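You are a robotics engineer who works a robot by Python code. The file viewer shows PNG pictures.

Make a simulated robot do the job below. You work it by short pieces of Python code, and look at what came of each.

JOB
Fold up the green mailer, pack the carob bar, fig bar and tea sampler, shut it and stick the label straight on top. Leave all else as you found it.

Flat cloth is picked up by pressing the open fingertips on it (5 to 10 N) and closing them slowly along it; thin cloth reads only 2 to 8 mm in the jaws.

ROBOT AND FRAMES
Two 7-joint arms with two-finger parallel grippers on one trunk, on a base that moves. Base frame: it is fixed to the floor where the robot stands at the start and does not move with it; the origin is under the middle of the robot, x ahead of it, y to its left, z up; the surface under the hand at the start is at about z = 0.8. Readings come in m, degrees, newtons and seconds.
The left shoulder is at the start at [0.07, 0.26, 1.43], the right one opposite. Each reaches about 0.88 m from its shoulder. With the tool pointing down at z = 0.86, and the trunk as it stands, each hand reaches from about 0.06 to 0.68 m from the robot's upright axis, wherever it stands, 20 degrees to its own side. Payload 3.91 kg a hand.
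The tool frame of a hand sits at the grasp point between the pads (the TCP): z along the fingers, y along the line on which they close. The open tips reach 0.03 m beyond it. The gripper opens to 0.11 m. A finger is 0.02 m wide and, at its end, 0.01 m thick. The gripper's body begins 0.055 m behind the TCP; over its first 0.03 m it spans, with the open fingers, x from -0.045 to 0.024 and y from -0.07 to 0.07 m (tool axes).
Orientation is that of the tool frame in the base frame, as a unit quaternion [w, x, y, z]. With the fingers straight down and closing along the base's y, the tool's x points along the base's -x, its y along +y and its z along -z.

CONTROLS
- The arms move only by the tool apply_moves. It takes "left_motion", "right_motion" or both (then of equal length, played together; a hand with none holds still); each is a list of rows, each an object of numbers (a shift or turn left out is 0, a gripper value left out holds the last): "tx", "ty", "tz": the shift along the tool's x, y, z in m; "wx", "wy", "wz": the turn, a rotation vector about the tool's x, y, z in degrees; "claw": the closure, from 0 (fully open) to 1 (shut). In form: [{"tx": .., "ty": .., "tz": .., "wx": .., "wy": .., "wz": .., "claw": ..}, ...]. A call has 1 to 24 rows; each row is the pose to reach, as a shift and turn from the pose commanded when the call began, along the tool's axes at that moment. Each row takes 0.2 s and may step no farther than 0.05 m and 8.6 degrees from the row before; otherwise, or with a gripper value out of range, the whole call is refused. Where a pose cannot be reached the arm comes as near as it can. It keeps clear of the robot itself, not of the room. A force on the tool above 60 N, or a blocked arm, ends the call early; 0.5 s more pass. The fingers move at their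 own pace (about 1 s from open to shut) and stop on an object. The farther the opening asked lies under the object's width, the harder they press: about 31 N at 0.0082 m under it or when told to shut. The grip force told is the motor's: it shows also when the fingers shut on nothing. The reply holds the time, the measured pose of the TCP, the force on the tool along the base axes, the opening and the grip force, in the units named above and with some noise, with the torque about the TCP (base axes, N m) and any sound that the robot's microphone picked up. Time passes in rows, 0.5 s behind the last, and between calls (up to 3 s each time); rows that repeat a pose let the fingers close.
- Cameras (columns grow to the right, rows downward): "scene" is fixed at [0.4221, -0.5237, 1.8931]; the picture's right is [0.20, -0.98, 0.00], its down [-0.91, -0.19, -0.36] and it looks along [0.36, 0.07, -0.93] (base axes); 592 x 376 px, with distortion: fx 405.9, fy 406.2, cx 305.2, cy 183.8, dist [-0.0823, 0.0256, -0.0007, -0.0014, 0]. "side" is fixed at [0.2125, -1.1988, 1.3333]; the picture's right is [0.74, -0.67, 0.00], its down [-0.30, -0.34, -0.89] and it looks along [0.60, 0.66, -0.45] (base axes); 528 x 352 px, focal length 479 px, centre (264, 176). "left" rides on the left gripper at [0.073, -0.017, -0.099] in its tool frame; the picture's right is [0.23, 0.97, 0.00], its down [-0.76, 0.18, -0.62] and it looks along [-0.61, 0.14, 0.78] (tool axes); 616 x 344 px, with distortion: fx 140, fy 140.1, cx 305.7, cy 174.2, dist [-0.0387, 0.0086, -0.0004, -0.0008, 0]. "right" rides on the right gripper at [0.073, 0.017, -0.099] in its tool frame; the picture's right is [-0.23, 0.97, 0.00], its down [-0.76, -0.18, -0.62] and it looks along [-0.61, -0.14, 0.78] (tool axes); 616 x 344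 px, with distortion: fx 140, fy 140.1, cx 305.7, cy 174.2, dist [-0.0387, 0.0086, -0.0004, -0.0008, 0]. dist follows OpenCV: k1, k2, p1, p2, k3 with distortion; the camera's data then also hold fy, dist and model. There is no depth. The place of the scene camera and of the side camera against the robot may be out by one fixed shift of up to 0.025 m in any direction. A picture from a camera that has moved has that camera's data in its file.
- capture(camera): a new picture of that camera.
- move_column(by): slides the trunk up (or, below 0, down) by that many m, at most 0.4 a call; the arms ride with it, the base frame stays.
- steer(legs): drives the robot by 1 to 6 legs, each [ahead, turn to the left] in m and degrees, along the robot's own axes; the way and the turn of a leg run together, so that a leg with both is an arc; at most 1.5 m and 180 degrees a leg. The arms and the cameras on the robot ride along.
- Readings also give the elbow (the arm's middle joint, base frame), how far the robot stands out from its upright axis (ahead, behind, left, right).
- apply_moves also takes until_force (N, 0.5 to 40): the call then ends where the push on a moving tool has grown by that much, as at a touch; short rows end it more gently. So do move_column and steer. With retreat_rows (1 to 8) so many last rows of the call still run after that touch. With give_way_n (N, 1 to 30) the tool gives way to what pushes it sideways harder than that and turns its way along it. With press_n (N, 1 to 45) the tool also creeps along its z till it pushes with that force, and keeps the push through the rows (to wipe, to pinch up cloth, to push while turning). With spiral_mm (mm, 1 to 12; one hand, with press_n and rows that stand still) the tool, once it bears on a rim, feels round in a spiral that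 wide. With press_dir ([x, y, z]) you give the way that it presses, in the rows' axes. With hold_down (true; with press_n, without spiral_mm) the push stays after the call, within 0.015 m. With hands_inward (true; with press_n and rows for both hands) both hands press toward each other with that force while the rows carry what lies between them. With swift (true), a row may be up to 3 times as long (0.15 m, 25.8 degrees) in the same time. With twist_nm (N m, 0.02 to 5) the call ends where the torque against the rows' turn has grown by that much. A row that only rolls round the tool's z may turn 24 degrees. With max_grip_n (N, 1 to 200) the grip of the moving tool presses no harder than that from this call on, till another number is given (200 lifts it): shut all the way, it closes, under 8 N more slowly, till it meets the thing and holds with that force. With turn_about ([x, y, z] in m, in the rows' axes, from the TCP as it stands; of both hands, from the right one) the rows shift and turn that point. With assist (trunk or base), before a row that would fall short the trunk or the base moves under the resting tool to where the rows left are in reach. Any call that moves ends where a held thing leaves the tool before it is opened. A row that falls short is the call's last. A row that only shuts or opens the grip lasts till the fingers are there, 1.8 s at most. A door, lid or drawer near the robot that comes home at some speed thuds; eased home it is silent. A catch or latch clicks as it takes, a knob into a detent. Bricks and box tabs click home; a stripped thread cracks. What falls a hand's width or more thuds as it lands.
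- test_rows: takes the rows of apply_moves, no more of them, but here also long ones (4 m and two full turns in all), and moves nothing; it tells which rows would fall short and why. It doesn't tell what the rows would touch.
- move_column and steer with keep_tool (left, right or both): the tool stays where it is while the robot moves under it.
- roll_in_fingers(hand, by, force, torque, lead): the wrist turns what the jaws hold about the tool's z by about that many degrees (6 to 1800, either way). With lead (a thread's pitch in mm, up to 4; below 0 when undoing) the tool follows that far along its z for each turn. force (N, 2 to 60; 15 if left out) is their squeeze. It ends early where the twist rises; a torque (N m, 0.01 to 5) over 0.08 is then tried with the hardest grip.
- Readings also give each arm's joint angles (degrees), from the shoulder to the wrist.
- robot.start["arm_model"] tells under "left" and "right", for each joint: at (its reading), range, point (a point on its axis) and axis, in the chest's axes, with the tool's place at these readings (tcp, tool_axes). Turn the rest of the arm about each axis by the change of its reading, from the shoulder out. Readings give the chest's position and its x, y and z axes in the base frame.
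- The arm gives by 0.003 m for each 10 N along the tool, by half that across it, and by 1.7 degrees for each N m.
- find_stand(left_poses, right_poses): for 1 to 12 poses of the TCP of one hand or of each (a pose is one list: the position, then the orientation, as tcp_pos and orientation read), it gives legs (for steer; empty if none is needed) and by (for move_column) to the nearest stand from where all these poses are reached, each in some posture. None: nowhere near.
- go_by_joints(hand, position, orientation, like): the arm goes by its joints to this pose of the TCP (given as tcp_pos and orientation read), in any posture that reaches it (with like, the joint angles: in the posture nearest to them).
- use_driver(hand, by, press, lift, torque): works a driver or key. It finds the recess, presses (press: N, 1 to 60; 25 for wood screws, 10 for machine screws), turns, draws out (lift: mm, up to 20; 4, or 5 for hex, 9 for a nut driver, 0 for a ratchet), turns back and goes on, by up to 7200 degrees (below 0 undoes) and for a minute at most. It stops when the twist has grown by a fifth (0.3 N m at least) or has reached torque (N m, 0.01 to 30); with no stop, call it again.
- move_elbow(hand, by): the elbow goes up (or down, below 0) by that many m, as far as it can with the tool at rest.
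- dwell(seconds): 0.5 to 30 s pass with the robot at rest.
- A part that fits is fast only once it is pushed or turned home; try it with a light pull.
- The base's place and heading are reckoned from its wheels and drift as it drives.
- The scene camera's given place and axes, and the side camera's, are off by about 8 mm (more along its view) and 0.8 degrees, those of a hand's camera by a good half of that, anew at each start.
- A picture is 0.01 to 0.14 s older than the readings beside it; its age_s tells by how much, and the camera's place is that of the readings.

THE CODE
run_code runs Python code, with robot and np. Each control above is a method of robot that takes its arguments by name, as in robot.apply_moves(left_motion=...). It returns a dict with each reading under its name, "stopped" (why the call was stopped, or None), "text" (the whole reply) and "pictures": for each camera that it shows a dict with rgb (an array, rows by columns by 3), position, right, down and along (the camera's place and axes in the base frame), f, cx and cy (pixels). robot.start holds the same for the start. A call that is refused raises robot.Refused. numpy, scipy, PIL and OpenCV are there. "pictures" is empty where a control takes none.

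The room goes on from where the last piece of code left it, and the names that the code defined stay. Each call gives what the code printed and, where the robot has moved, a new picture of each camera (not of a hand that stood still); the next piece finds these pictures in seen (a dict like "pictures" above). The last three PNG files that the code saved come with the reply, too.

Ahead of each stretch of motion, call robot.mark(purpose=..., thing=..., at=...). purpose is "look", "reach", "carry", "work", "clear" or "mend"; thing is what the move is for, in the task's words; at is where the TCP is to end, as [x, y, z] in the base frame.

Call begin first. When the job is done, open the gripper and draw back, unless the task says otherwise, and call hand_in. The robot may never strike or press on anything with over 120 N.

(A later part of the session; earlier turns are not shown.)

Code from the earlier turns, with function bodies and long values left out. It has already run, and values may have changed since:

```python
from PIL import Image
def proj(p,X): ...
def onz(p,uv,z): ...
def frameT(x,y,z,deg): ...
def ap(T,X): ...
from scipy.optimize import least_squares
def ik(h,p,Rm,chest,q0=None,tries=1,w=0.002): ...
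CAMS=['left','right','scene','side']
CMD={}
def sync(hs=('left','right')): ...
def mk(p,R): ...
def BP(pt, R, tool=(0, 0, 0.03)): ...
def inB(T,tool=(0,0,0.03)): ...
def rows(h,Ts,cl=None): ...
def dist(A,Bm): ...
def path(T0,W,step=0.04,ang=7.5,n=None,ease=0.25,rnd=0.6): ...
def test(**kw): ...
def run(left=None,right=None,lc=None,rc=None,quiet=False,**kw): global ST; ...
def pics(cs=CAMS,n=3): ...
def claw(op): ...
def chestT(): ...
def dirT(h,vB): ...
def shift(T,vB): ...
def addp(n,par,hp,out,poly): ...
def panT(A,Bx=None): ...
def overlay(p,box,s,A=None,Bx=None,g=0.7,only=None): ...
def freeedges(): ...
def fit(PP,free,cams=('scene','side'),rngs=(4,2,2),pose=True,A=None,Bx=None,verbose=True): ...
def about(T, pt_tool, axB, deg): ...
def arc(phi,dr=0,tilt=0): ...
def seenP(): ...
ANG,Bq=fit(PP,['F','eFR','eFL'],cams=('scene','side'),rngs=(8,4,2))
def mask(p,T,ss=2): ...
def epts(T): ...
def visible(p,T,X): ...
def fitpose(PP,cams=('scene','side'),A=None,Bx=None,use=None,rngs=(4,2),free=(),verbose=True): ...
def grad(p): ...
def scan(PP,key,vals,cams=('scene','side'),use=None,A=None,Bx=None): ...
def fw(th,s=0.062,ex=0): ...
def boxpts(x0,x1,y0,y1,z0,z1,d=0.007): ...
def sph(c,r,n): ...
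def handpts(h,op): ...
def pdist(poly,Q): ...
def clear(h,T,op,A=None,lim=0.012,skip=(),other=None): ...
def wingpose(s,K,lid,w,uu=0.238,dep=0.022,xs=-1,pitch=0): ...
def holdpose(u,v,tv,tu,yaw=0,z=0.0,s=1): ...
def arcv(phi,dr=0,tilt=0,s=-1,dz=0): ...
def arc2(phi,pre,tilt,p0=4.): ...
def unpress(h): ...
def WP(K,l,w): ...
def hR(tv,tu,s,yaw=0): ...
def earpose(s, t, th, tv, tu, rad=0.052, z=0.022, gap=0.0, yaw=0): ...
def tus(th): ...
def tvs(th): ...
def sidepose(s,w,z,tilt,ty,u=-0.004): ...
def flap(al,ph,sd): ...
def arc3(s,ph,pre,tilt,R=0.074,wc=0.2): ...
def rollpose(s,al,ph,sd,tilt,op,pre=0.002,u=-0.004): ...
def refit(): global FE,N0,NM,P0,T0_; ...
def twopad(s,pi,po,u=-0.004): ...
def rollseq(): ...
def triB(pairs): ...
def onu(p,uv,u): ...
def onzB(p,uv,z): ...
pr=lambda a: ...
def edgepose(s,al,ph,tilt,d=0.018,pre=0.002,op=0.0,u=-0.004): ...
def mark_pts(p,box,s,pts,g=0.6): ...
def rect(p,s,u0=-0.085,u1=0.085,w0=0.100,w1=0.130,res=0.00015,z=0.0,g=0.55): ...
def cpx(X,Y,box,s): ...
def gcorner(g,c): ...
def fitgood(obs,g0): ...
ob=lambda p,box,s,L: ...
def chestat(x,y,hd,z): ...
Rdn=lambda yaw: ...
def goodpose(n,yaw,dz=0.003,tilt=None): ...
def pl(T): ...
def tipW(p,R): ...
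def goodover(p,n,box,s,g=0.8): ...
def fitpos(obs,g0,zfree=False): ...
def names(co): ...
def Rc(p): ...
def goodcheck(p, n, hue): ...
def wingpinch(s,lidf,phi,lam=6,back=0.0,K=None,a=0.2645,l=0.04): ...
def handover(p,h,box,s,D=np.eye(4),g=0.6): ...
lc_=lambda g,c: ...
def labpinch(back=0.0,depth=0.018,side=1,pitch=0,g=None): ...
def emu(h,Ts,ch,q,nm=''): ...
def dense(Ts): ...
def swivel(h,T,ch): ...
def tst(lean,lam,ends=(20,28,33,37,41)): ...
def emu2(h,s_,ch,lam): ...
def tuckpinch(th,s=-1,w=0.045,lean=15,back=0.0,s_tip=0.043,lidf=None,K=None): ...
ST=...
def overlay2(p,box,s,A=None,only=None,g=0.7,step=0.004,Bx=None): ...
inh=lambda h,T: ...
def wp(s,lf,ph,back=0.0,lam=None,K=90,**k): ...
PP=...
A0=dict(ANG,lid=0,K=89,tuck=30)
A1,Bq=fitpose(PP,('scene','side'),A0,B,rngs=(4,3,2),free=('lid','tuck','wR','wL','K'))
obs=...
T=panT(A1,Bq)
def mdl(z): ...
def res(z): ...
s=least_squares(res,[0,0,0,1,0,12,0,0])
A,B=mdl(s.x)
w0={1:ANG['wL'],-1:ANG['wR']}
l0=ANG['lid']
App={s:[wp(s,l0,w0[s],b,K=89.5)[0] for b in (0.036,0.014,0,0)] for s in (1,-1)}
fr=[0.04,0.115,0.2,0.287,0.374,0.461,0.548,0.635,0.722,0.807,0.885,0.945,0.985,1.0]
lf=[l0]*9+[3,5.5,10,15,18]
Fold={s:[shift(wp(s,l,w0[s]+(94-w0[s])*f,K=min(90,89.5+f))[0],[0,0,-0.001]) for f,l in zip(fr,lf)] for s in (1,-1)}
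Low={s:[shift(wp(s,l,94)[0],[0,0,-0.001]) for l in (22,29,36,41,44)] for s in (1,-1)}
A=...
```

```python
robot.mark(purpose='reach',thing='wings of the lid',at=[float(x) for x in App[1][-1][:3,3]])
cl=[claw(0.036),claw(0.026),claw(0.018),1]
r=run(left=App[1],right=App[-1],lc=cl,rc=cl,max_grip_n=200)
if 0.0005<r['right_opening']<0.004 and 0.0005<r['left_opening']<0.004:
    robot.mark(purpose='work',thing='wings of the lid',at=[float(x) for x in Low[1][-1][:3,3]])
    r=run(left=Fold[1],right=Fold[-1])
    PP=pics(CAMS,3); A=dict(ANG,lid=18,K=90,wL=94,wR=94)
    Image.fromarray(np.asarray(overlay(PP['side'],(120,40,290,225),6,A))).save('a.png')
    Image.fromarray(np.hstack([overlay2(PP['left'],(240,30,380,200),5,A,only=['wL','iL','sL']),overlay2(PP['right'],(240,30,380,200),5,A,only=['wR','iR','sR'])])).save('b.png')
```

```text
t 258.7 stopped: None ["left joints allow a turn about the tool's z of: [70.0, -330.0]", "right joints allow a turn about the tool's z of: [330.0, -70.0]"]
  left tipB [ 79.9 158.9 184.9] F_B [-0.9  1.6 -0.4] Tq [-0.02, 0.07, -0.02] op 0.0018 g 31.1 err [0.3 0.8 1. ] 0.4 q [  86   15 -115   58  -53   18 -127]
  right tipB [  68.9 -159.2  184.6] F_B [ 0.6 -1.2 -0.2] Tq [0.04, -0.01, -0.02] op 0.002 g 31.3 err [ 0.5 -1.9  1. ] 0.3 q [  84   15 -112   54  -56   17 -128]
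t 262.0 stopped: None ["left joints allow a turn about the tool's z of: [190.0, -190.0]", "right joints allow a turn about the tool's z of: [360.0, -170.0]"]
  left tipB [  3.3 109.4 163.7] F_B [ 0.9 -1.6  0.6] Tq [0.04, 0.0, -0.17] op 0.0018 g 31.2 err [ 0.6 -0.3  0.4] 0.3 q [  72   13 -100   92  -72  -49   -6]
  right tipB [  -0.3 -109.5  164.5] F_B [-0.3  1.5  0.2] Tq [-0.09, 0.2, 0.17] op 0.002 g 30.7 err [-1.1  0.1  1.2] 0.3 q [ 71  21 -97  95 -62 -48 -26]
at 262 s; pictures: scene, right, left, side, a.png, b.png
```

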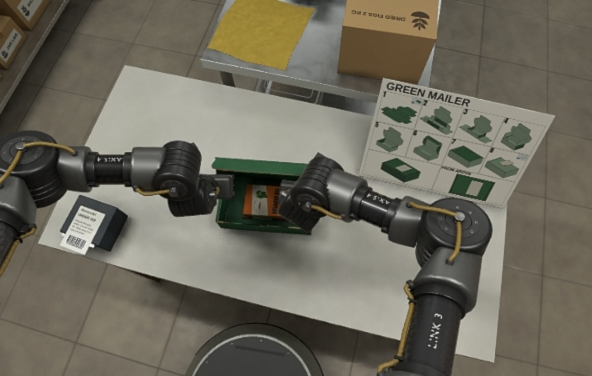

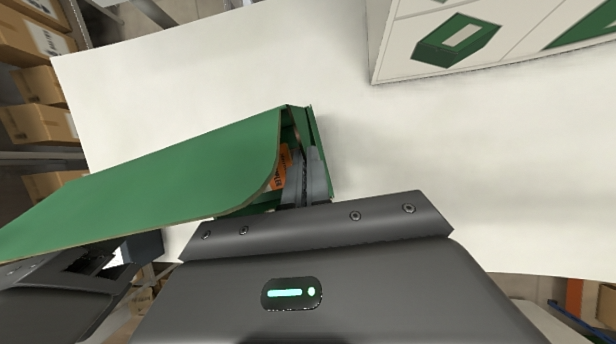

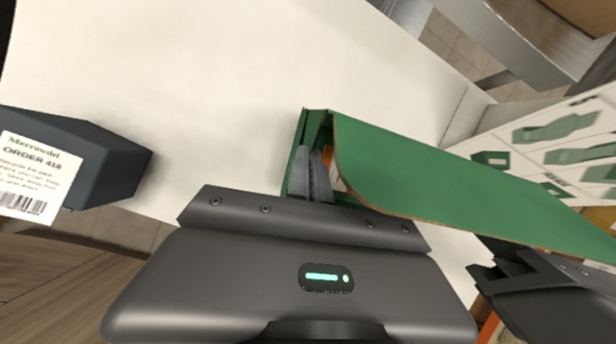

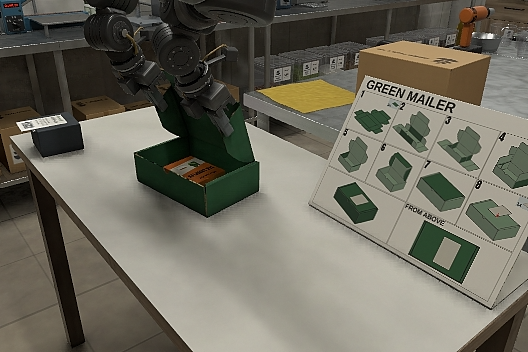

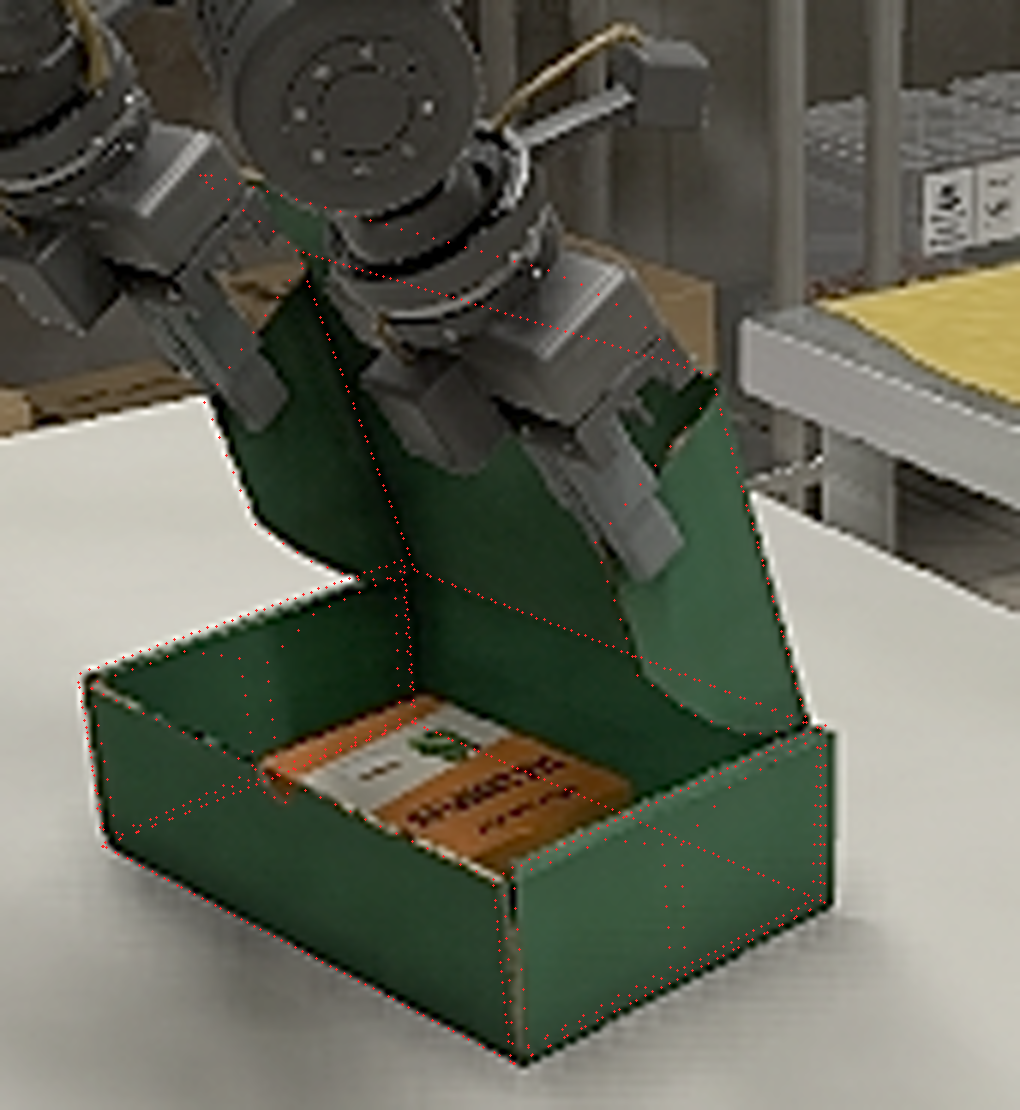

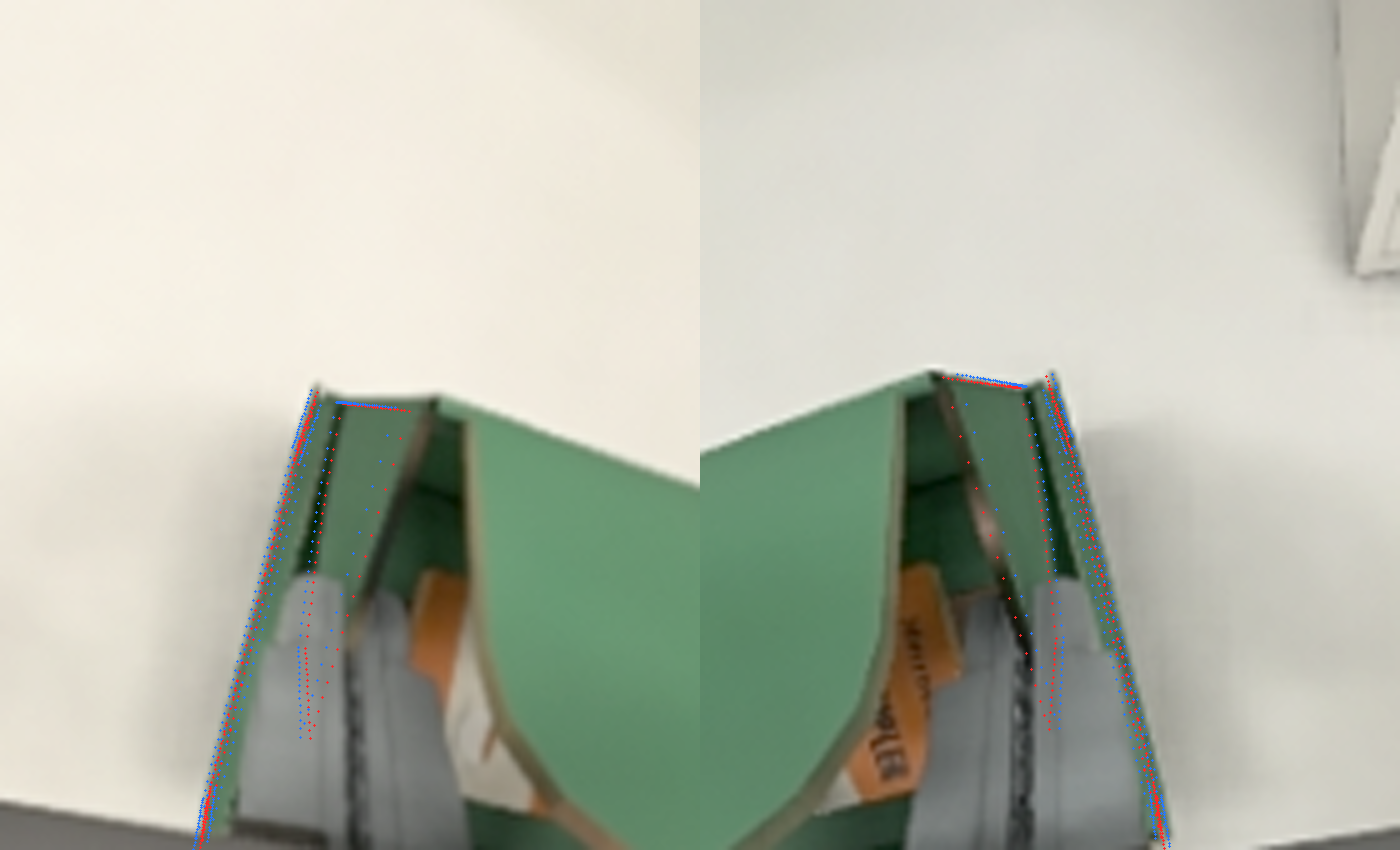

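```python
Low={s:[shift(wp(s,l,94)[0],[0,0,-0.001]) for l in (22,29,36,42,46)] for s in (1,-1)}
t=test(left=Low[1],right=Low[-1])
lfe=46
if 'every row is in reach' not in t['text']:
    Low={s:[shift(wp(s,l,94)[0],[0,0,-0.001]) for l in (22,29,36,41,44)] for s in (1,-1)}; lfe=44
r=run(left=Low[1],right=Low[-1])
PP=pics(CAMS,4); ANG.update(lid=lfe,K=90,wL=94,wR=94)
A,Bq=fitpose(PP,('scene','side'),ANG,B,rngs=(4,2),use=['floor','F','sR','sL','K','iL','iR'])
Image.fromarray(np.asarray(overlay(PP['side'],(120,60,290,225),6,A,Bq))).save('a.png')
Image.fromarray(np.hstack([overlay2(PP['left'],(240,30,380,200),5,A,only=['wL','iL','sL']),overlay2(PP['right'],(240,30,380,200),5,A,only=['wR','iR','sR'])])).save('b.png')
```

```text
every row is in reach
t 266.2 stopped: None ["left joints allow a turn about the tool's z of: [220.0, -360.0]", "right joints allow a turn about the tool's z of: [310.0, -90.0]"]
  left tipB [-29.9 109.6 117.4] F_B [ 1.1 -2.3  3.9] Tq [0.1, 0.18, -0.2] op 0.0018 g 32.0 err [0.7 0.  1.2] 0.5 q [  64    6 -122   92  -59  -87    6]
  right tipB [ -34.6 -110.2  117.3] F_B [0.5 3.3 0. ] Tq [-0.19, -0.19, 0.04] op 0.002 g 30.9 err [-2.1 -0.5  0.9] 0.6 q [  42   23 -110   94   62  -61 -128]
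('scene', 'side') shift [ 2.74 -3.51 -0.19] {} med 0.55 mean -0.31 [48, 28]
at 266 s; pictures: scene, right, left, side, a.png, b.png
```

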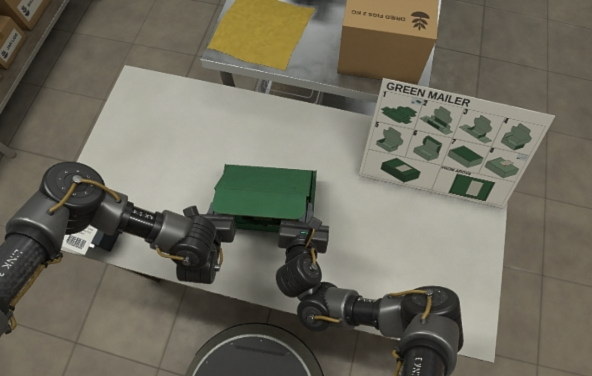

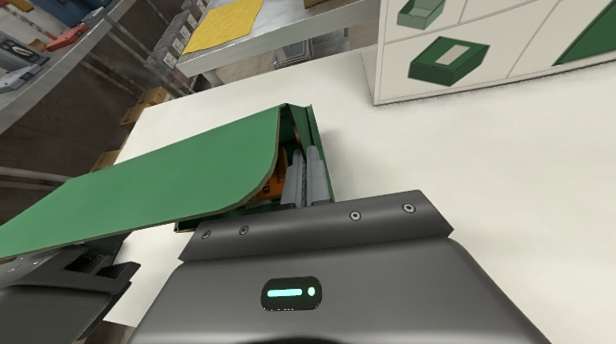

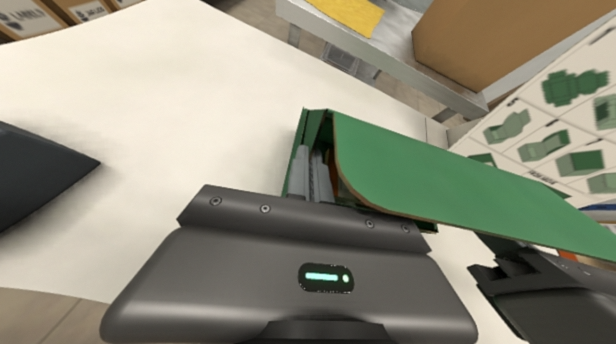

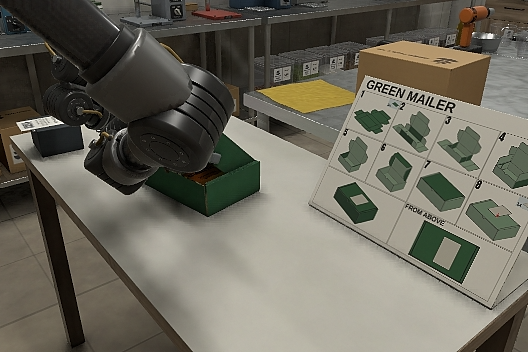

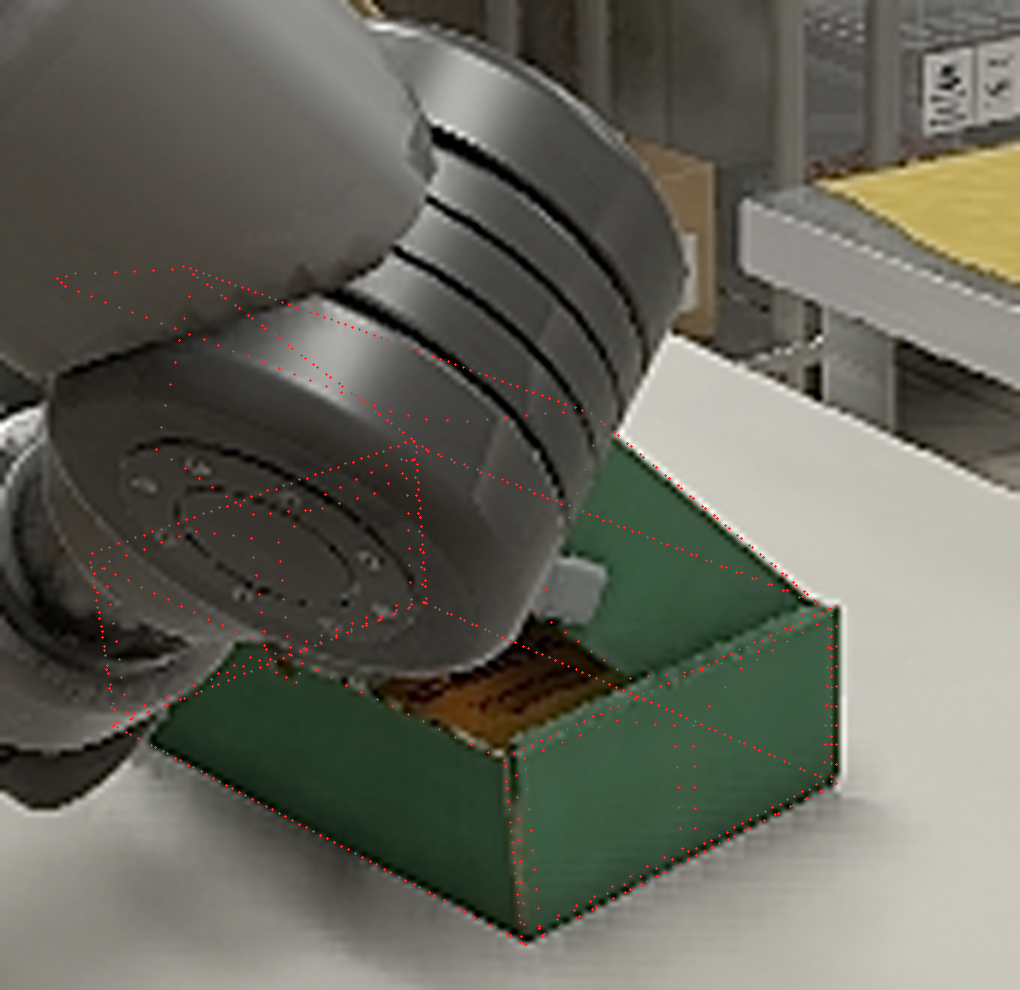

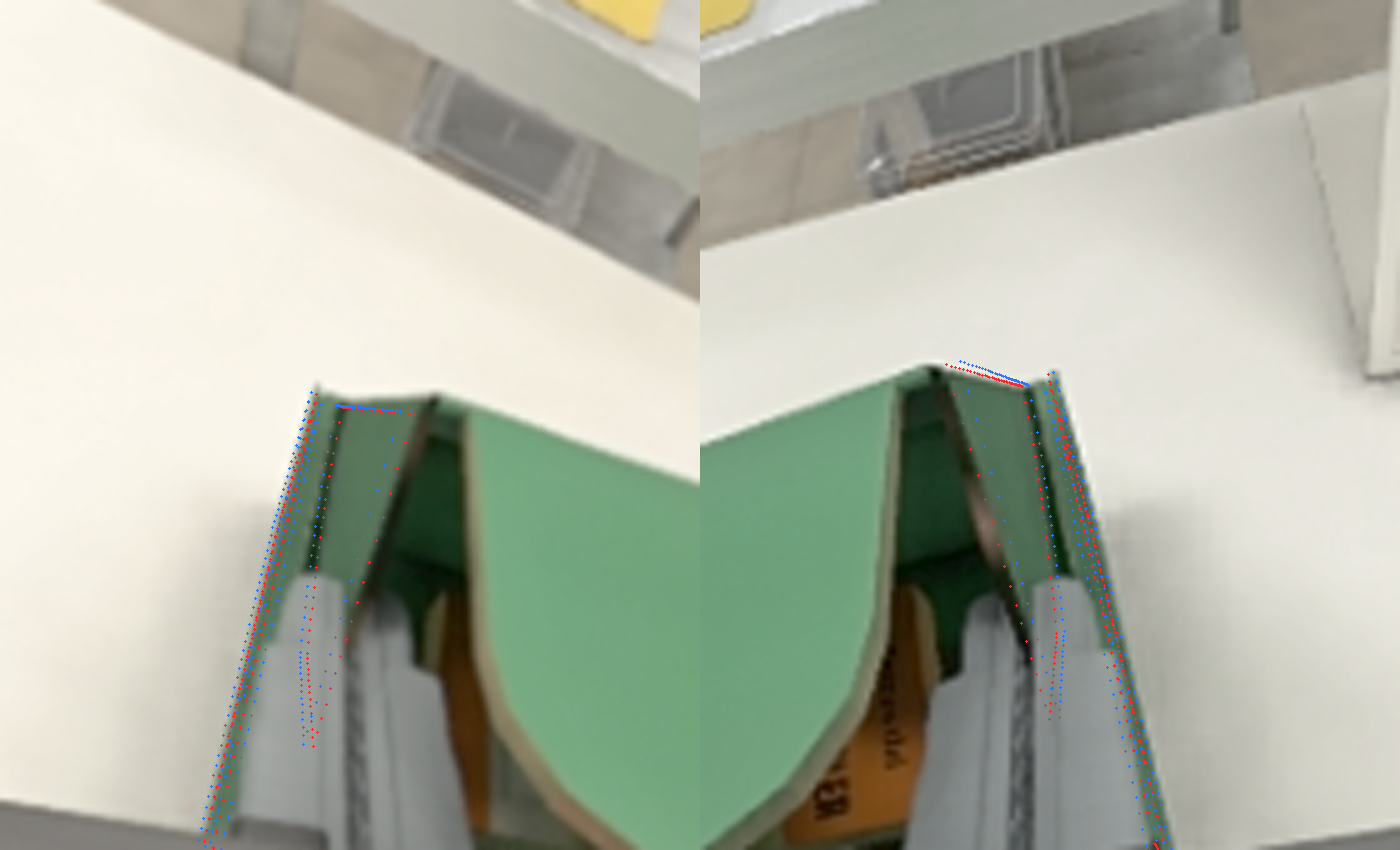

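```python
B=B@frameT(0.0015,-0.001,0,0)
CORN=np.array([[a,b,0.03] for a in(-.009,.009) for b in(-.009,.009)])
def touchpose(h,panel,A,uu,v,R,gap=0.0,corner=None):
    # shut fingertips touching the outer face of a panel; the touching corner lies at blank coordinate uu
    Tw=np.linalg.inv(B)@panT(A)[panel]; n=-Tw[:3,2]; X=ap(Tw,np.array([uu,v,-0.002]))+gap*n
    C=CORN@R.T; k=np.argmin(C@n) if corner is None else corner
    c=C[k].copy(); c[1]=C[:,1].mean()
    return inh(h,B@mk(X-c,R))
RP=hR(18,6,-1,180)
def presser(lf,gap=0.0,a=0.105,v=-0.04): return touchpose('right','lid',dict(ANG,lid=lf),0.1533+a,v,RP,gap)
Tc=CMD['right']
W=[Tc@mk([0,0,-0.04],np.eye(3)),BP([-0.08,-0.148,0.152],hR(2,54,-1,178)),BP([-0.07,-0.15,0.205],hR(9,33,-1,180)),BP([-0.025,-0.095,0.2],hR(15,15,-1,180)),presser(46,0.014),presser(46,-0.001)]
PR=path(Tc,W,step=0.04,ang=8,rnd=0.5)
oR=list(np.interp(np.arange(len(PR)),[0,1.5,4],[0.016,0.016,0]))
Aw=dict(ANG,wR=87)
for T,o in zip(PR,oR): print((inB(T)*1000).round(0),round(o,3),clear('right',T,o,Aw,other=('left',CMD['left'],0.002),lim=0.012))
t=test(right=PR+[presser(l) for l in (50,60,70,80,90)])
```

```text
[ -45. -109.  123.] 0.016 [('f+', 'wR', 0), ('body', 'tuck', 9)]
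[ -69. -117.  138.] 0.016 []
[ -78. -142.  152.] 0.013 []
[ -76. -149.  168.] 0.006 []
[ -73. -149.  186.] 0.0 []
[ -68. -147.  201.] 0.0 []
[ -53. -129.  203.] 0.0 []
[ -35. -108.  201.] 0.0 [('f+', 'tuck', 12), ('f-', 'tuck', 12)]
[-16. -85. 193.] 0.0 [('f+', 'lid', 7), ('f+', 'tuck', 7), ('f-', 'lid', 9), ('f-', 'tuck', 9)]
[  4. -61. 176.] 0.0 [('f+', 'lid', 10), ('f-', 'lid', 12)]
[ 18. -42. 160.] 0.0 [('f+', 'lid', 7), ('f-', 'lid', 9)]
[ 12. -39. 151.] 0.0 [('f+', 'lid', 0), ('f-', 'lid', 0)]
every row is in reach
at 266 s; pictures: scene, side
```

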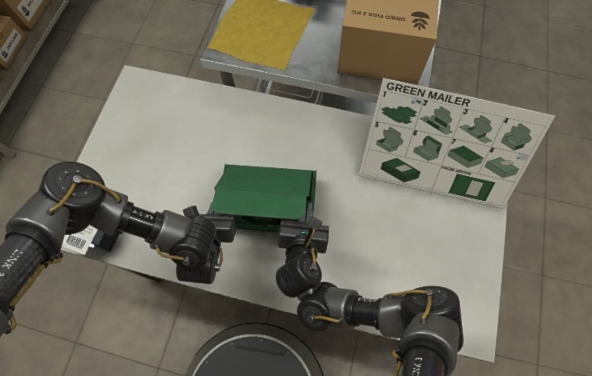

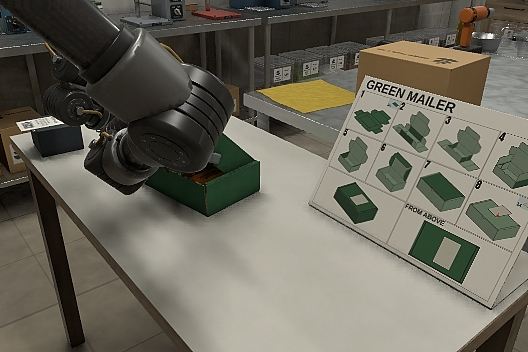

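```python
W=[Tc@mk([0,0,-0.04],np.eye(3)),BP([-0.08,-0.15,0.152],hR(2,54,-1,178)),BP([-0.068,-0.152,0.212],hR(9,33,-1,180)),BP([-0.012,-0.09,0.21],hR(15,14,-1,180)),presser(46,0.017),presser(46,-0.001)]
PR=path(Tc,W,step=0.04,ang=8,rnd=0.5)
oR=list(np.interp(np.arange(len(PR)),[0,1.5,4],[0.018,0.018,0]))
print([clear('right',T,o,Aw,other=('left',CMD['left'],0.002),lim=0.01) for T,o in zip(PR,oR)])
t=test(right=PR)
if 'every row is in reach' in t['text']:
    robot.mark(purpose='clear',thing='right wing of the lid',at=[float(x) for x in W[1][:3,3]])
    r=run(right=[Tc],rc=claw(0.018),quiet=True); print(r['right_opening'],r['right_contact_force'],r['left_contact_force'])
    if r['right_opening']>0.014:
        robot.mark(purpose='reach',thing='lid of the green mailer',at=[float(x) for x in W[-1][:3,3]])
        r=run(right=PR,rc=[claw(o) for o in oR])
        PP=pics(CAMS,4); ANG['wR']=88
        A,Bq=fitpose(PP,('scene','side'),ANG,B,rngs=(4,2),use=['floor','F','sR','sL','K','iL','iR'])
        Image.fromarray(np.asarray(overlay(PP['side'],(120,60,290,225),6,A,Bq))).save('a.png')
```

```text
[[('f+', 'wR', 0), ('body', 'tuck', 9)], [], [], [], [], [], [], [], [], [], [('f+', 'lid', 9)], [('f+', 'lid', 0), ('f-', 'lid', 0)]]
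right hand would fall short: row 5 (row 5: the arm can't take that pose from this posture; short by 0.019 m and 6.0 degrees; another posture of the arm reaches the last pose; with assist the robot looks for a place from which the rows are in reach)
at 266 s; pictures: scene, side
```

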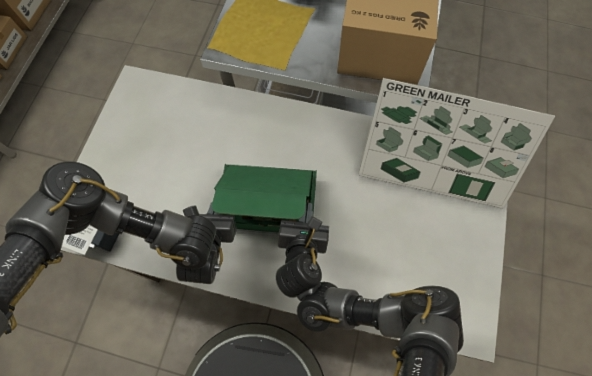

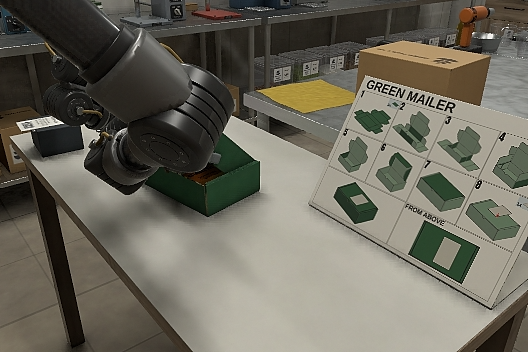

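```python
def emuq(h,Ts,q=None,w=0.1):
    q=np.array(ST[h+'_joint angles']) if q is None else q; out=[]
    for T in Ts:
        q,e,m=ik(h,T[:3,3],T[:3,:3],chestT(),q,w=w); out.append((q.round(0).astype(int).tolist(),round(e,1)))
    return out
best=None
for y2,y3,tv2,tv3 in ((178,180,2,9),(178,180,10,22),(190,195,8,18),(170,170,0,5),(170,170,10,22),(190,195,0,5)):
    W=[Tc@mk([0,0,-0.04],np.eye(3)),BP([-0.08,-0.15,0.152],hR(tv2,54,-1,y2)),BP([-0.068,-0.152,0.212],hR(tv3,33,-1,y3)),BP([-0.012,-0.09,0.21],hR(18,14,-1,180)),presser(46,0.017),presser(46,-0.001)]
    PR=path(Tc,W,step=0.04,ang=8,rnd=0.5); e=emuq('right',PR)
    print(y2,y3,tv2,tv3,len(PR),[(a[0][4],a[0][5],a[0][6]) for a in e],max(a[1] for a in e)); test(right=PR)
```

```text
178 180 2 9 12 [(67, -62, -133), (76, -63, -142), (62, -66, -133), (15, -69, -108), (-47, -62, -54), (-64, -50, -38), (-67, -38, -38), (-69, -28, -40), (-69, -20, -44), (-69, -16, -49), (-68, -12, -53), (-67, -13, -53)] 2.1
right hand would fall short: row 5 (row 5: the arm can't take that pose from this posture; short by 0.019 m and 6.0 degrees; another posture of the arm reaches the last pose; with assist the robot looks for a place from which the rows are in reach)
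178 180 10 22 12 [(68, -62, -133), (73, -62, -139), (50, -58, -121), (20, -55, -96), (-7, -49, -71), (-23, -38, -56), (-35, -28, -44), (-44, -19, -36), (-49, -9, -33), (-50, -2, -35), (-50, 3, -37), (-50, 2, -37)] 0.7
every row is in reach
190 195 8 18 14 [(67, -62, -132), (76, -62, -142), (66, -61, -138), (47, -60, -128), (14, -59, -103), (-16, -51, -76), (-31, -40, -62), (-39, -32, -51), (-45, -24, -42), (-49, -16, -36), (-52, -9, -35), (-52, -2, -37), (-52, 2, -39), (-52, 1, -39)] 0.9
every row is in reach
170 170 0 5 12 [(67, -62, -133), (78, -64, -142), (66, -68, -133), (24, -73, -120), (14, -83, -163), (4, -95, -171), (-13, -101, -171), (-23, -105, -171), (-23, -107, -171), (-21, -103, -168), (-19, -100, -165), (-19, -99, -165)] 2.5
right hand would fall short: row 7, 8, 9, 10, 11, 12 (row 7: the arm would meet the robot's body; short by 0.026 m and 7.0 degrees; another posture of the arm reaches the last pose; with assist the robot looks for a place from which the rows are in reach)
170 170 10 22 13 [(67, -62, -132), (74, -62, -139), (58, -60, -124), (34, -56, -102), (5, -53, -76), (-16, -45, -55), (-29, -35, -44), (-39, -26, -36), (-47, -16, -33), (-50, -8, -34), (-51, -1, -36), (-51, 3, -38), (-51, 2, -38)] 0.7
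every row is in reach
190 195 0 5 14 [(67, -62, -132), (77, -63, -144), (76, -66, -149), (64, -69, -146), (17, -73, -134), (-9, -83, -171), (-42, -95, -171), (-44, -101, -171), (-36, -105, -171), (-28, -107, -171), (-25, -107, -170), (-23, -103, -166), (-21, -99, -164), (-21, -99, -164)] 2.8
right hand would fall short: row 7, 8, 9, 10, 11, 12, 13, 14 (row 7: the arm would meet the robot's body; short by 0.015 m and 5.0 degrees; another posture of the arm reaches the last pose; with assist the robot looks for a place from which the rows are in reach)
at 266 s; pictures: scene, side
```

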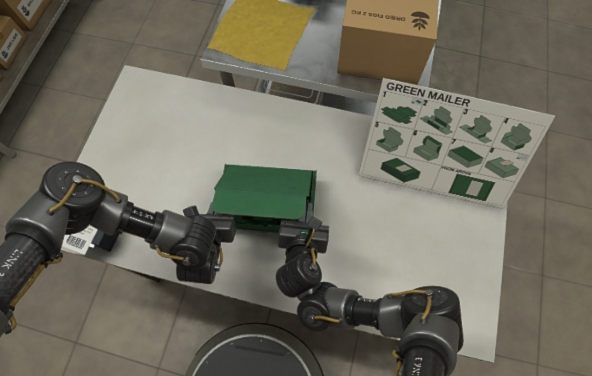

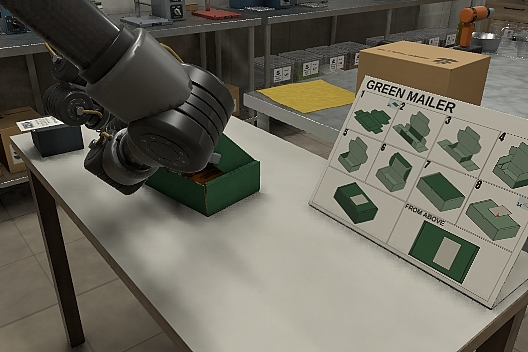

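```python
W=[Tc@mk([0,0,-0.04],np.eye(3)),BP([-0.08,-0.15,0.152],hR(10,54,-1,178)),BP([-0.068,-0.152,0.212],hR(22,33,-1,180)),BP([-0.012,-0.09,0.21],hR(18,14,-1,180)),presser(46,0.017),presser(46,-0.001)]
PR=path(Tc,W,step=0.04,ang=8,rnd=0.5)
oR=list(np.interp(np.arange(len(PR)),[0,1.5,4],[0.018,0.018,0]))
cc=[clear('right',T,o,Aw,other=('left',CMD['left'],0.002),lim=0.01) for T,o in zip(PR,oR)]; print(cc)
if all(d>=6 for c in cc[1:-1] for _,_,d in c):
    robot.mark(purpose='clear',thing='right wing of the lid',at=[float(x) for x in W[1][:3,3]])
    r=run(right=[Tc],rc=claw(0.018),quiet=True); print(r['right_opening'],r['right_contact_force'],r['left_contact_force'])
    if r['right_opening']>0.014:
        robot.mark(purpose='reach',thing='lid of the green mailer',at=[float(x) for x in W[-1][:3,3]])
        r=run(right=PR,rc=[claw(o) for o in oR])
        PP=pics(CAMS,4); ANG['wR']=88
        A,Bq=fitpose(PP,('scene','side'),ANG,B,rngs=(4,2),use=['floor','F','sR','sL','K','iL','iR'])
        Image.fromarray(np.asarray(overlay(PP['side'],(120,60,290,225),6,A,Bq))).save('a.png')
```

```text
[[('f+', 'wR', 0), ('body', 'tuck', 9)], [], [], [], [], [], [], [], [], [], [('f+', 'lid', 9)], [('f+', 'lid', 0), ('f-', 'lid', 0)]]
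0.0176 [-0.5, -0.2, 0.3] [0.6, -1.4, 2.9]
t 269.9 stopped: None ["right joints allow a turn about the tool's z of: [240.0, -160.0]"]
  left tipB [-32.3 110.3 117.6] F_B [-0.8  0.2  2. ] Tq [0.09, -0.07, -0.03] op 0.0018 g 31.2 err [-0.3 -0.4  1.2] 0.4 q [  64    6 -121   92  -59  -88    6]
  right tipB [  9.8 -39.7 153.6] F_B [ 0.1 -0.   1. ] Tq [-0.03, 0.01, -0.01] op 0.0 g 24.2 err [-2.8 -0.2  2.6] 0.4 q [  78   13 -106   70  -51    2  -38]
('scene', 'side') shift [ 1.4  -1.14  0.55] {} med 0.55 mean -0.4 [24, 34]
at 270 s; pictures: scene, right, side, a.png
```

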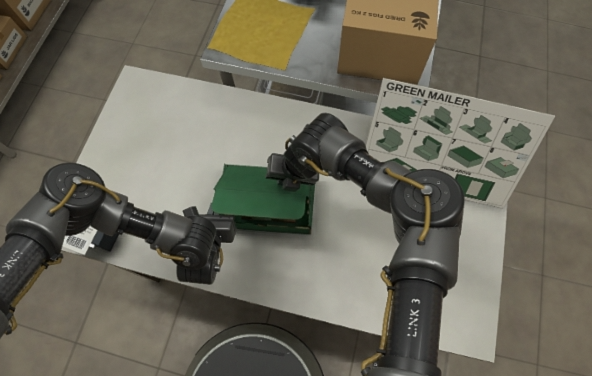

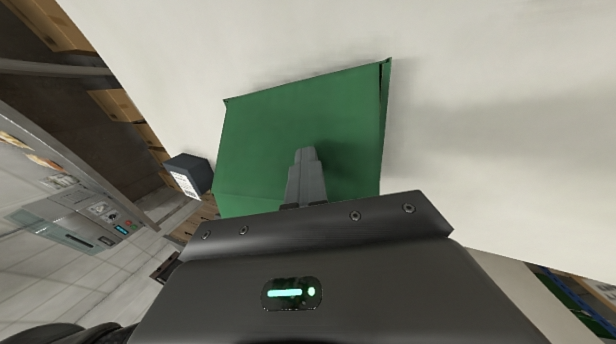

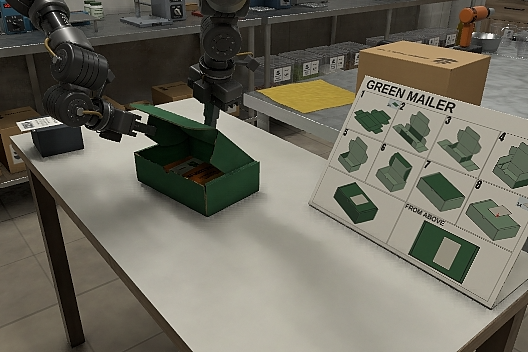

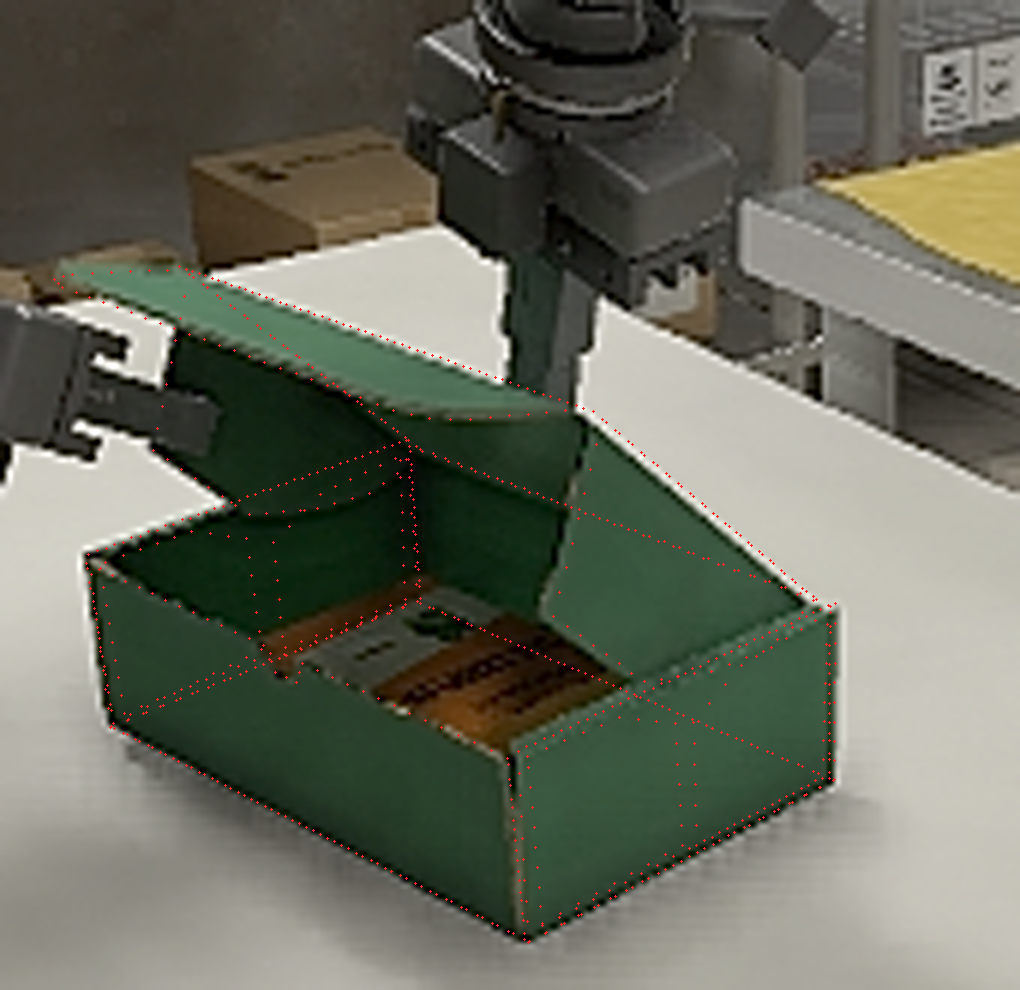

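```python
RL=hR(20,8,1,-180)
def pusher(lf,th,sb=0.05,pre=0.0,v=0.045,R=None):
    R=RL if R is None else R
    Tw=np.linalg.inv(B)@panT(dict(ANG,lid=lf,tuck=th))['tuck']; n=-Tw[:3,2]; d=Tw[:3,0]; X0=ap(Tw,np.array([0.3075,v,-0.002]))
    C=CORN@R.T; back=C[np.argsort(-C[:,0])[:2]]; cb=back[np.argmin(back@n)]
    p=X0+d*(sb-cb@d)+n*(-pre-(C@n).min()); p[1]=v-C[:,1].mean()
    return inh('left',B@mk(p,R))
Tc=CMD['left']
for tv2,tv3 in ((10,22),(16,28)):
    W=[Tc@mk([0,0,-0.04],np.eye(3)),BP([-0.08,0.15,0.152],hR(tv2,54,1,-178)),BP([-0.085,0.152,0.205],hR(tv3,33,1,-180)),BP([-0.085,0.095,0.218],hR(21,15,1,-180)),pusher(49,32.5,0.055,-0.008)]
    PL=path(Tc,W,step=0.04,ang=8,rnd=0.5); e=emuq('left',PL)
    print([(a[0][4],a[0][5],a[0][6]) for a in e],max(a[1] for a in e))
    PUSH=[(49,34,0.054,0.001),(50,42,0.051,0.002),(50,52,0.048,0.002),(50,63,0.047,0.0025),(50,74,0.047,0.003),(50,85,0.047,0.003),(50,95,0.047,0.003),(50,102,0.047,0.003),(50,104,0.047,0.003)]
    test(left=PL+[pusher(*a) for a in PUSH]+[pusher(69,104,0.04,0.003)])
Aw=dict(ANG,wL=87)
for T,o in zip(PL,np.interp(np.arange(len(PL)),[0,1.5,4],[0.018,0.018,0])): print((inB(T)*1000).round(0),clear('left',T,o,Aw,other=('right',CMD['right'],0),lim=0.012))
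for a in PUSH+[(60,104,0.047,0.003),(66,104,0.046,0.003),(70,104,0.04,0.003)]:
    T=pusher(*a); print(a,(inB(T)*1000).round(0),clear('left',T,0,dict(Aw,lid=a[0],tuck=a[1]),skip=(('f+','tuck'),('f-','tuck')),other=('right',presser(a[0]),0),lim=0.012),(ap(np.linalg.inv(B)@panT(dict(Aw,lid=a[0],tuck=a[1]))['tuck'],np.array([0.3747,0,-0.002]))*1000).round(0))
```

```text
[(-61, -91, 2), (-62, -95, -3), (-61, -88, 11), (-48, -79, 22), (0, -68, -32), (-1, -56, -31), (-9, -45, -20), (-16, -33, -8), (-20, -22, -1), (-22, -16, 4), (-23, -13, 5)] 4.0
left hand would fall short: row 4, 5, 6, 7, 8 (row 4: joint 3 at its end (1 is at the shoulder); short by 0.004 m and 1.0 degrees; another posture of the arm reaches the last pose; with assist the robot looks for a place from which the rows are in reach)
[(-61, -91, 3), (-62, -95, -2), (-60, -89, 13), (-75, -86, 49), (-83, -87, 60), (-83, -85, 63), (-83, -84, 66), (-83, -79, 71), (-28, -33, -14), (-34, -23, -5), (-36, -18, -1), (-37, -15, 0)] 66.5
left hand would fall short: row 4, 5, 6, 7, 8, 9, 10, 11, 12, 13, 14, 15, 16, 17 (row 4: joint 3 at its end (1 is at the shoulder); short by 0.005 m and 2.0 degrees; another posture of the arm reaches the last pose; with assist the robot looks for a place from which the rows are in reach)
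[-44. 111. 123.] [('f-', 'wL', 1), ('body', 'tuck', 7)]
[-66. 115. 137.] []
[-73. 130. 144.] []
[-79. 146. 152.] []
[-81. 150. 166.] []
[-83. 151. 183.] []
[-84. 151. 199.] []
[-85. 136. 208.] []
[-85. 114. 213.] []
[-87.  88. 214.] []
[-94.  57. 204.] [('f+', 'tuck', 8), ('f-', 'tuck', 4)]
[-97.  44. 200.] [('f+', 'tuck', 4), ('f-', 'tuck', 0)]
(49, 34, 0.054, 0.001) [-98.  44. 189.] [] [-103.    0.  185.]
(50, 42, 0.051, 0.002) [-98.  44. 175.] [] [-106.    0.  172.]
(50, 52, 0.048, 0.002) [-94.  44. 165.] [] [-105.   -0.  161.]
(50, 63, 0.047, 0.0025) [-90.  44. 156.] [] [-101.   -0.  148.]
(50, 74, 0.047, 0.003) [-85.  44. 148.] [] [-95.   0. 137.]
(50, 85, 0.047, 0.003) [-79.  44. 141.] [] [-87.  -0. 127.]
(50, 95, 0.047, 0.003) [-73.  44. 136.] [] [-79.   0. 119.]
(50, 102, 0.047, 0.003) [-68.  44. 133.] [] [-72.   0. 114.]
(50, 104, 0.047, 0.003) [-67.  44. 132.] [] [-70.  -0. 113.]
(60, 104, 0.047, 0.003) [-74.  44. 107.] [] [-74.  -0.  87.]
(66, 104, 0.046, 0.003) [-77.  44.  93.] [('f+', 'lid', 10), ('f-', 'lid', 10)] [-75.   0.  71.]
(70, 104, 0.04, 0.003) [-77.  44.  88.] [('f+', 'lid', 6), ('f-', 'F', 11), ('f-', 'lid', 6)] [-74.   0.  60.]
at 270 s; pictures: scene, side
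```

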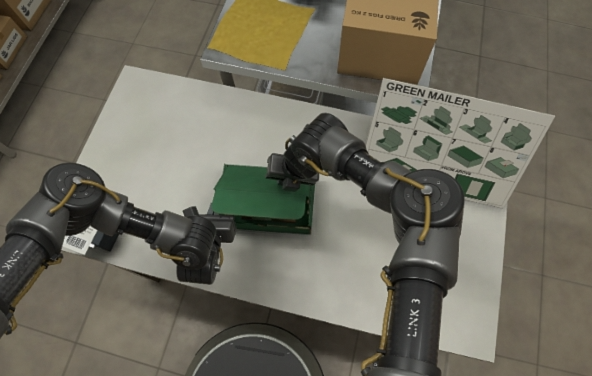

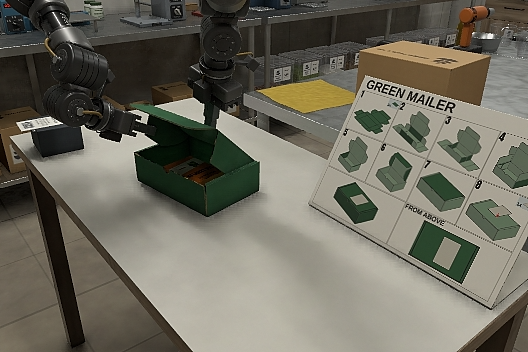

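```python
def quiettest(**kw):
    a={h+'_motion':rows(h,Ts) for h,Ts in kw.items()}; return robot.test_rows(**a)['text']
good=[]
for tu1,tv2,tu2,tv3 in ((58,0,50,4),(56,0,46,8),(56,4,46,12),(56,-4,48,2),(54,6,42,16),(54,0,42,10),(58,0,54,0)):
    T1=BP(inB(Tc@mk([0,0,-0.036],np.eye(3))),hR(0,tu1,1,-177))
    W=[T1,BP([-0.08,0.148,0.152],hR(tv2,tu2,1,-178)),BP([-0.085,0.15,0.205],hR(tv3,28,1,-180)),BP([-0.085,0.095,0.22],hR(17,13,1,-180)),pusher(49,32.5,0.055,-0.008)]
    PL=path(Tc,W,step=0.04,ang=8,rnd=0.5); e=emuq('left',PL)
    tx=quiettest(left=PL+[pusher(*a) for a in PUSH[::2]]+[pusher(69,104,0.04,0.003)])
    oo=np.interp(np.arange(len(PL)),[0,1.5,4],[0.018,0.018,0])
    cc=[c for T,o in list(zip(PL,oo))[1:-2] for c in clear('left',T,o,Aw,other=('right',CMD['right'],0),lim=0.012)]
    print((tu1,tv2,tu2,tv3),len(PL),[(a[0][2],a[0][4],a[0][5]) for a in e][:8],tx[:90],cc)
    if 'every row' in tx: good.append(PL)
```

```text
(58, 0, 50, 4) 10 [(-115, -62, -91), (-101, -64, -94), (-78, -64, -90), (-38, -60, -91), (-11, -49, -98), (0, -42, -105), (5, -35, -109), (1, -19, -112)] left hand would fall short: row 9, 10, 11, 12, 13, 14, 15, 16 (row 9: the arm would meet t []
(56, 0, 46, 8) 10 [(-115, -62, -90), (-98, -66, -92), (-73, -69, -89), (-34, -68, -89), (-2, -58, -95), (10, -49, -103), (5, -30, -108), (1, -18, -112)] left hand would fall short: row 8, 9, 10, 11, 12, 13, 14, 15, 16 (row 8: the arm would mee []
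(56, 4, 46, 12) 10 [(-115, -62, -90), (-103, -66, -90), (-94, -71, -83), (-90, -80, -72), (-87, -80, -60), (-83, -80, -49), (-80, -79, -39), (-78, -79, -31)] every row is in reach []
(56, -4, 48, 2) 10 [(-114, -62, -90), (-92, -64, -94), (-64, -60, -95), (-34, -54, -95), (-13, -45, -101), (-3, -39, -106), (3, -34, -110), (1, -19, -112)] left hand would fall short: row 9, 10, 11, 12, 13, 14, 15, 16 (row 9: the arm would meet t []
(54, 6, 42, 16) 10 [(-114, -62, -89), (-101, -68, -88), (-101, -69, -79), (-100, -64, -69), (-96, -62, -58), (-94, -64, -47), (-92, -67, -36), (-91, -68, -28)] every row is in reach []
(54, 0, 42, 10) 10 [(-114, -62, -89), (-95, -68, -90), (-68, -73, -89), (-29, -74, -89), (4, -64, -95), (10, -44, -102), (5, -28, -108), (1, -17, -112)] left hand would fall short: row 8, 9, 10, 11, 12, 13, 14, 15, 16 (row 8: the arm would mee []
(58, 0, 54, 0) 11 [(-116, -61, -90), (-104, -63, -95), (-90, -62, -94), (-59, -57, -92), (-28, -48, -96), (-14, -40, -104), (-6, -35, -107), (2, -31, -110)] left hand would fall short: row 9, 10, 11, 12, 13, 14, 15, 16, 17 (row 9: the arm would me []
at 270 s; pictures: scene, side
```

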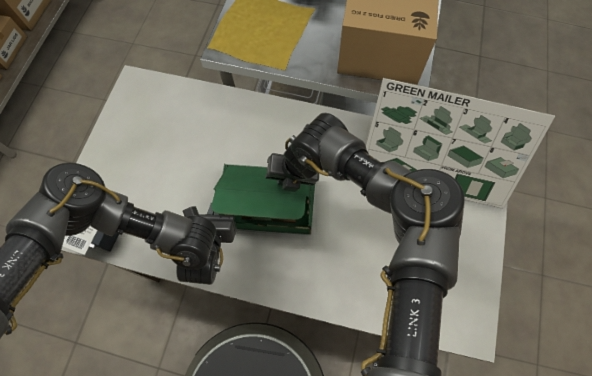

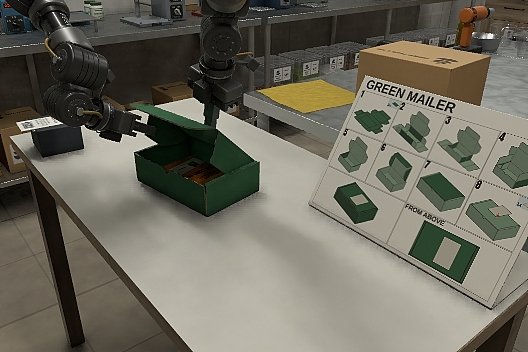

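```python
sync(['right'])
T1=BP(inB(Tc@mk([0,0,-0.036],np.eye(3))),hR(0,54,1,-177))
W=[T1,BP([-0.08,0.148,0.152],hR(7,42,1,-178)),BP([-0.085,0.15,0.205],hR(17,28,1,-180)),BP([-0.085,0.095,0.22],hR(18,13,1,-180)),pusher(49,32.5,0.055,-0.009)]
PL=path(Tc,W,step=0.04,ang=8,rnd=0.5); n=len(PL)
oo=np.interp(np.arange(n),[0,1.5,4],[0.018,0.018,0])
PR=[presser(l,-0.001) for l in np.interp(np.arange(n),[0,4,n-1],[46,46,49.5])]
print([c for T,o in list(zip(PL,oo))[1:] for c in clear('left',T,o,Aw,other=('right',CMD['right'],0),lim=0.012)])
tx=quiettest(left=PL,right=PR); print(tx)
if 'every row' in tx:
    robot.mark(purpose='clear',thing='left wing of the lid',at=[float(x) for x in W[1][:3,3]])
    r=run(left=[Tc],lc=claw(0.018),quiet=True); print(r['left_opening'],r['right_contact_force'],r['left_contact_force'])
    if r['left_opening']>0.014:
        robot.mark(purpose='reach',thing='tuck flap of the lid',at=[float(x) for x in W[-1][:3,3]])
        r=run(left=PL,right=PR,lc=[claw(o) for o in oo])
        PP=pics(CAMS,4); ANG.update(wL=88,lid=49.5)
        A,Bq=fitpose(PP,('scene','side'),ANG,B,rngs=(4,2),use=['floor','F','sR','sL','K','iL','iR'])
        Image.fromarray(np.asarray(overlay(PP['side'],(120,60,290,225),6,A,Bq))).save('a.png')
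```

```text
[('f+', 'tuck', 9), ('f-', 'tuck', 6), ('f+', 'tuck', 5), ('f-', 'tuck', 1)]
every row is in reach
0.0178 [0.7, -0.7, 0.0] [0.1, -0.8, -0.7]
t 273.2 stopped: None ["left joints allow a turn about the tool's z of: [180.0, -180.0]", "right joints allow a turn about the tool's z of: [240.0, -160.0]"]
  left tipB [-98.4  43.6 201.6] F_B [-0.3  0.4  0.2] Tq [0.0, 0.02, -0.03] op 0.0003 g 24.1 err [-1.3 -0.9  0.9] 0.2 q [  78   19 -100  105  -58  -21   -8]
  right tipB [  9.9 -39.6 145.6] F_B [ 0.6 -1.7  3.1] Tq [-0.05, -0.01, 0.02] op 0.0 g 24.3 err [ 2.  -0.2 -0.7] 0.4 q [  78   12 -106   69  -50    2  -38]
('scene', 'side') shift [ 0.84 -0.93  0.26] {} med 0.69 mean -0.53 [27, 42]
at 273 s; pictures: scene, right, left, side, a.png
```

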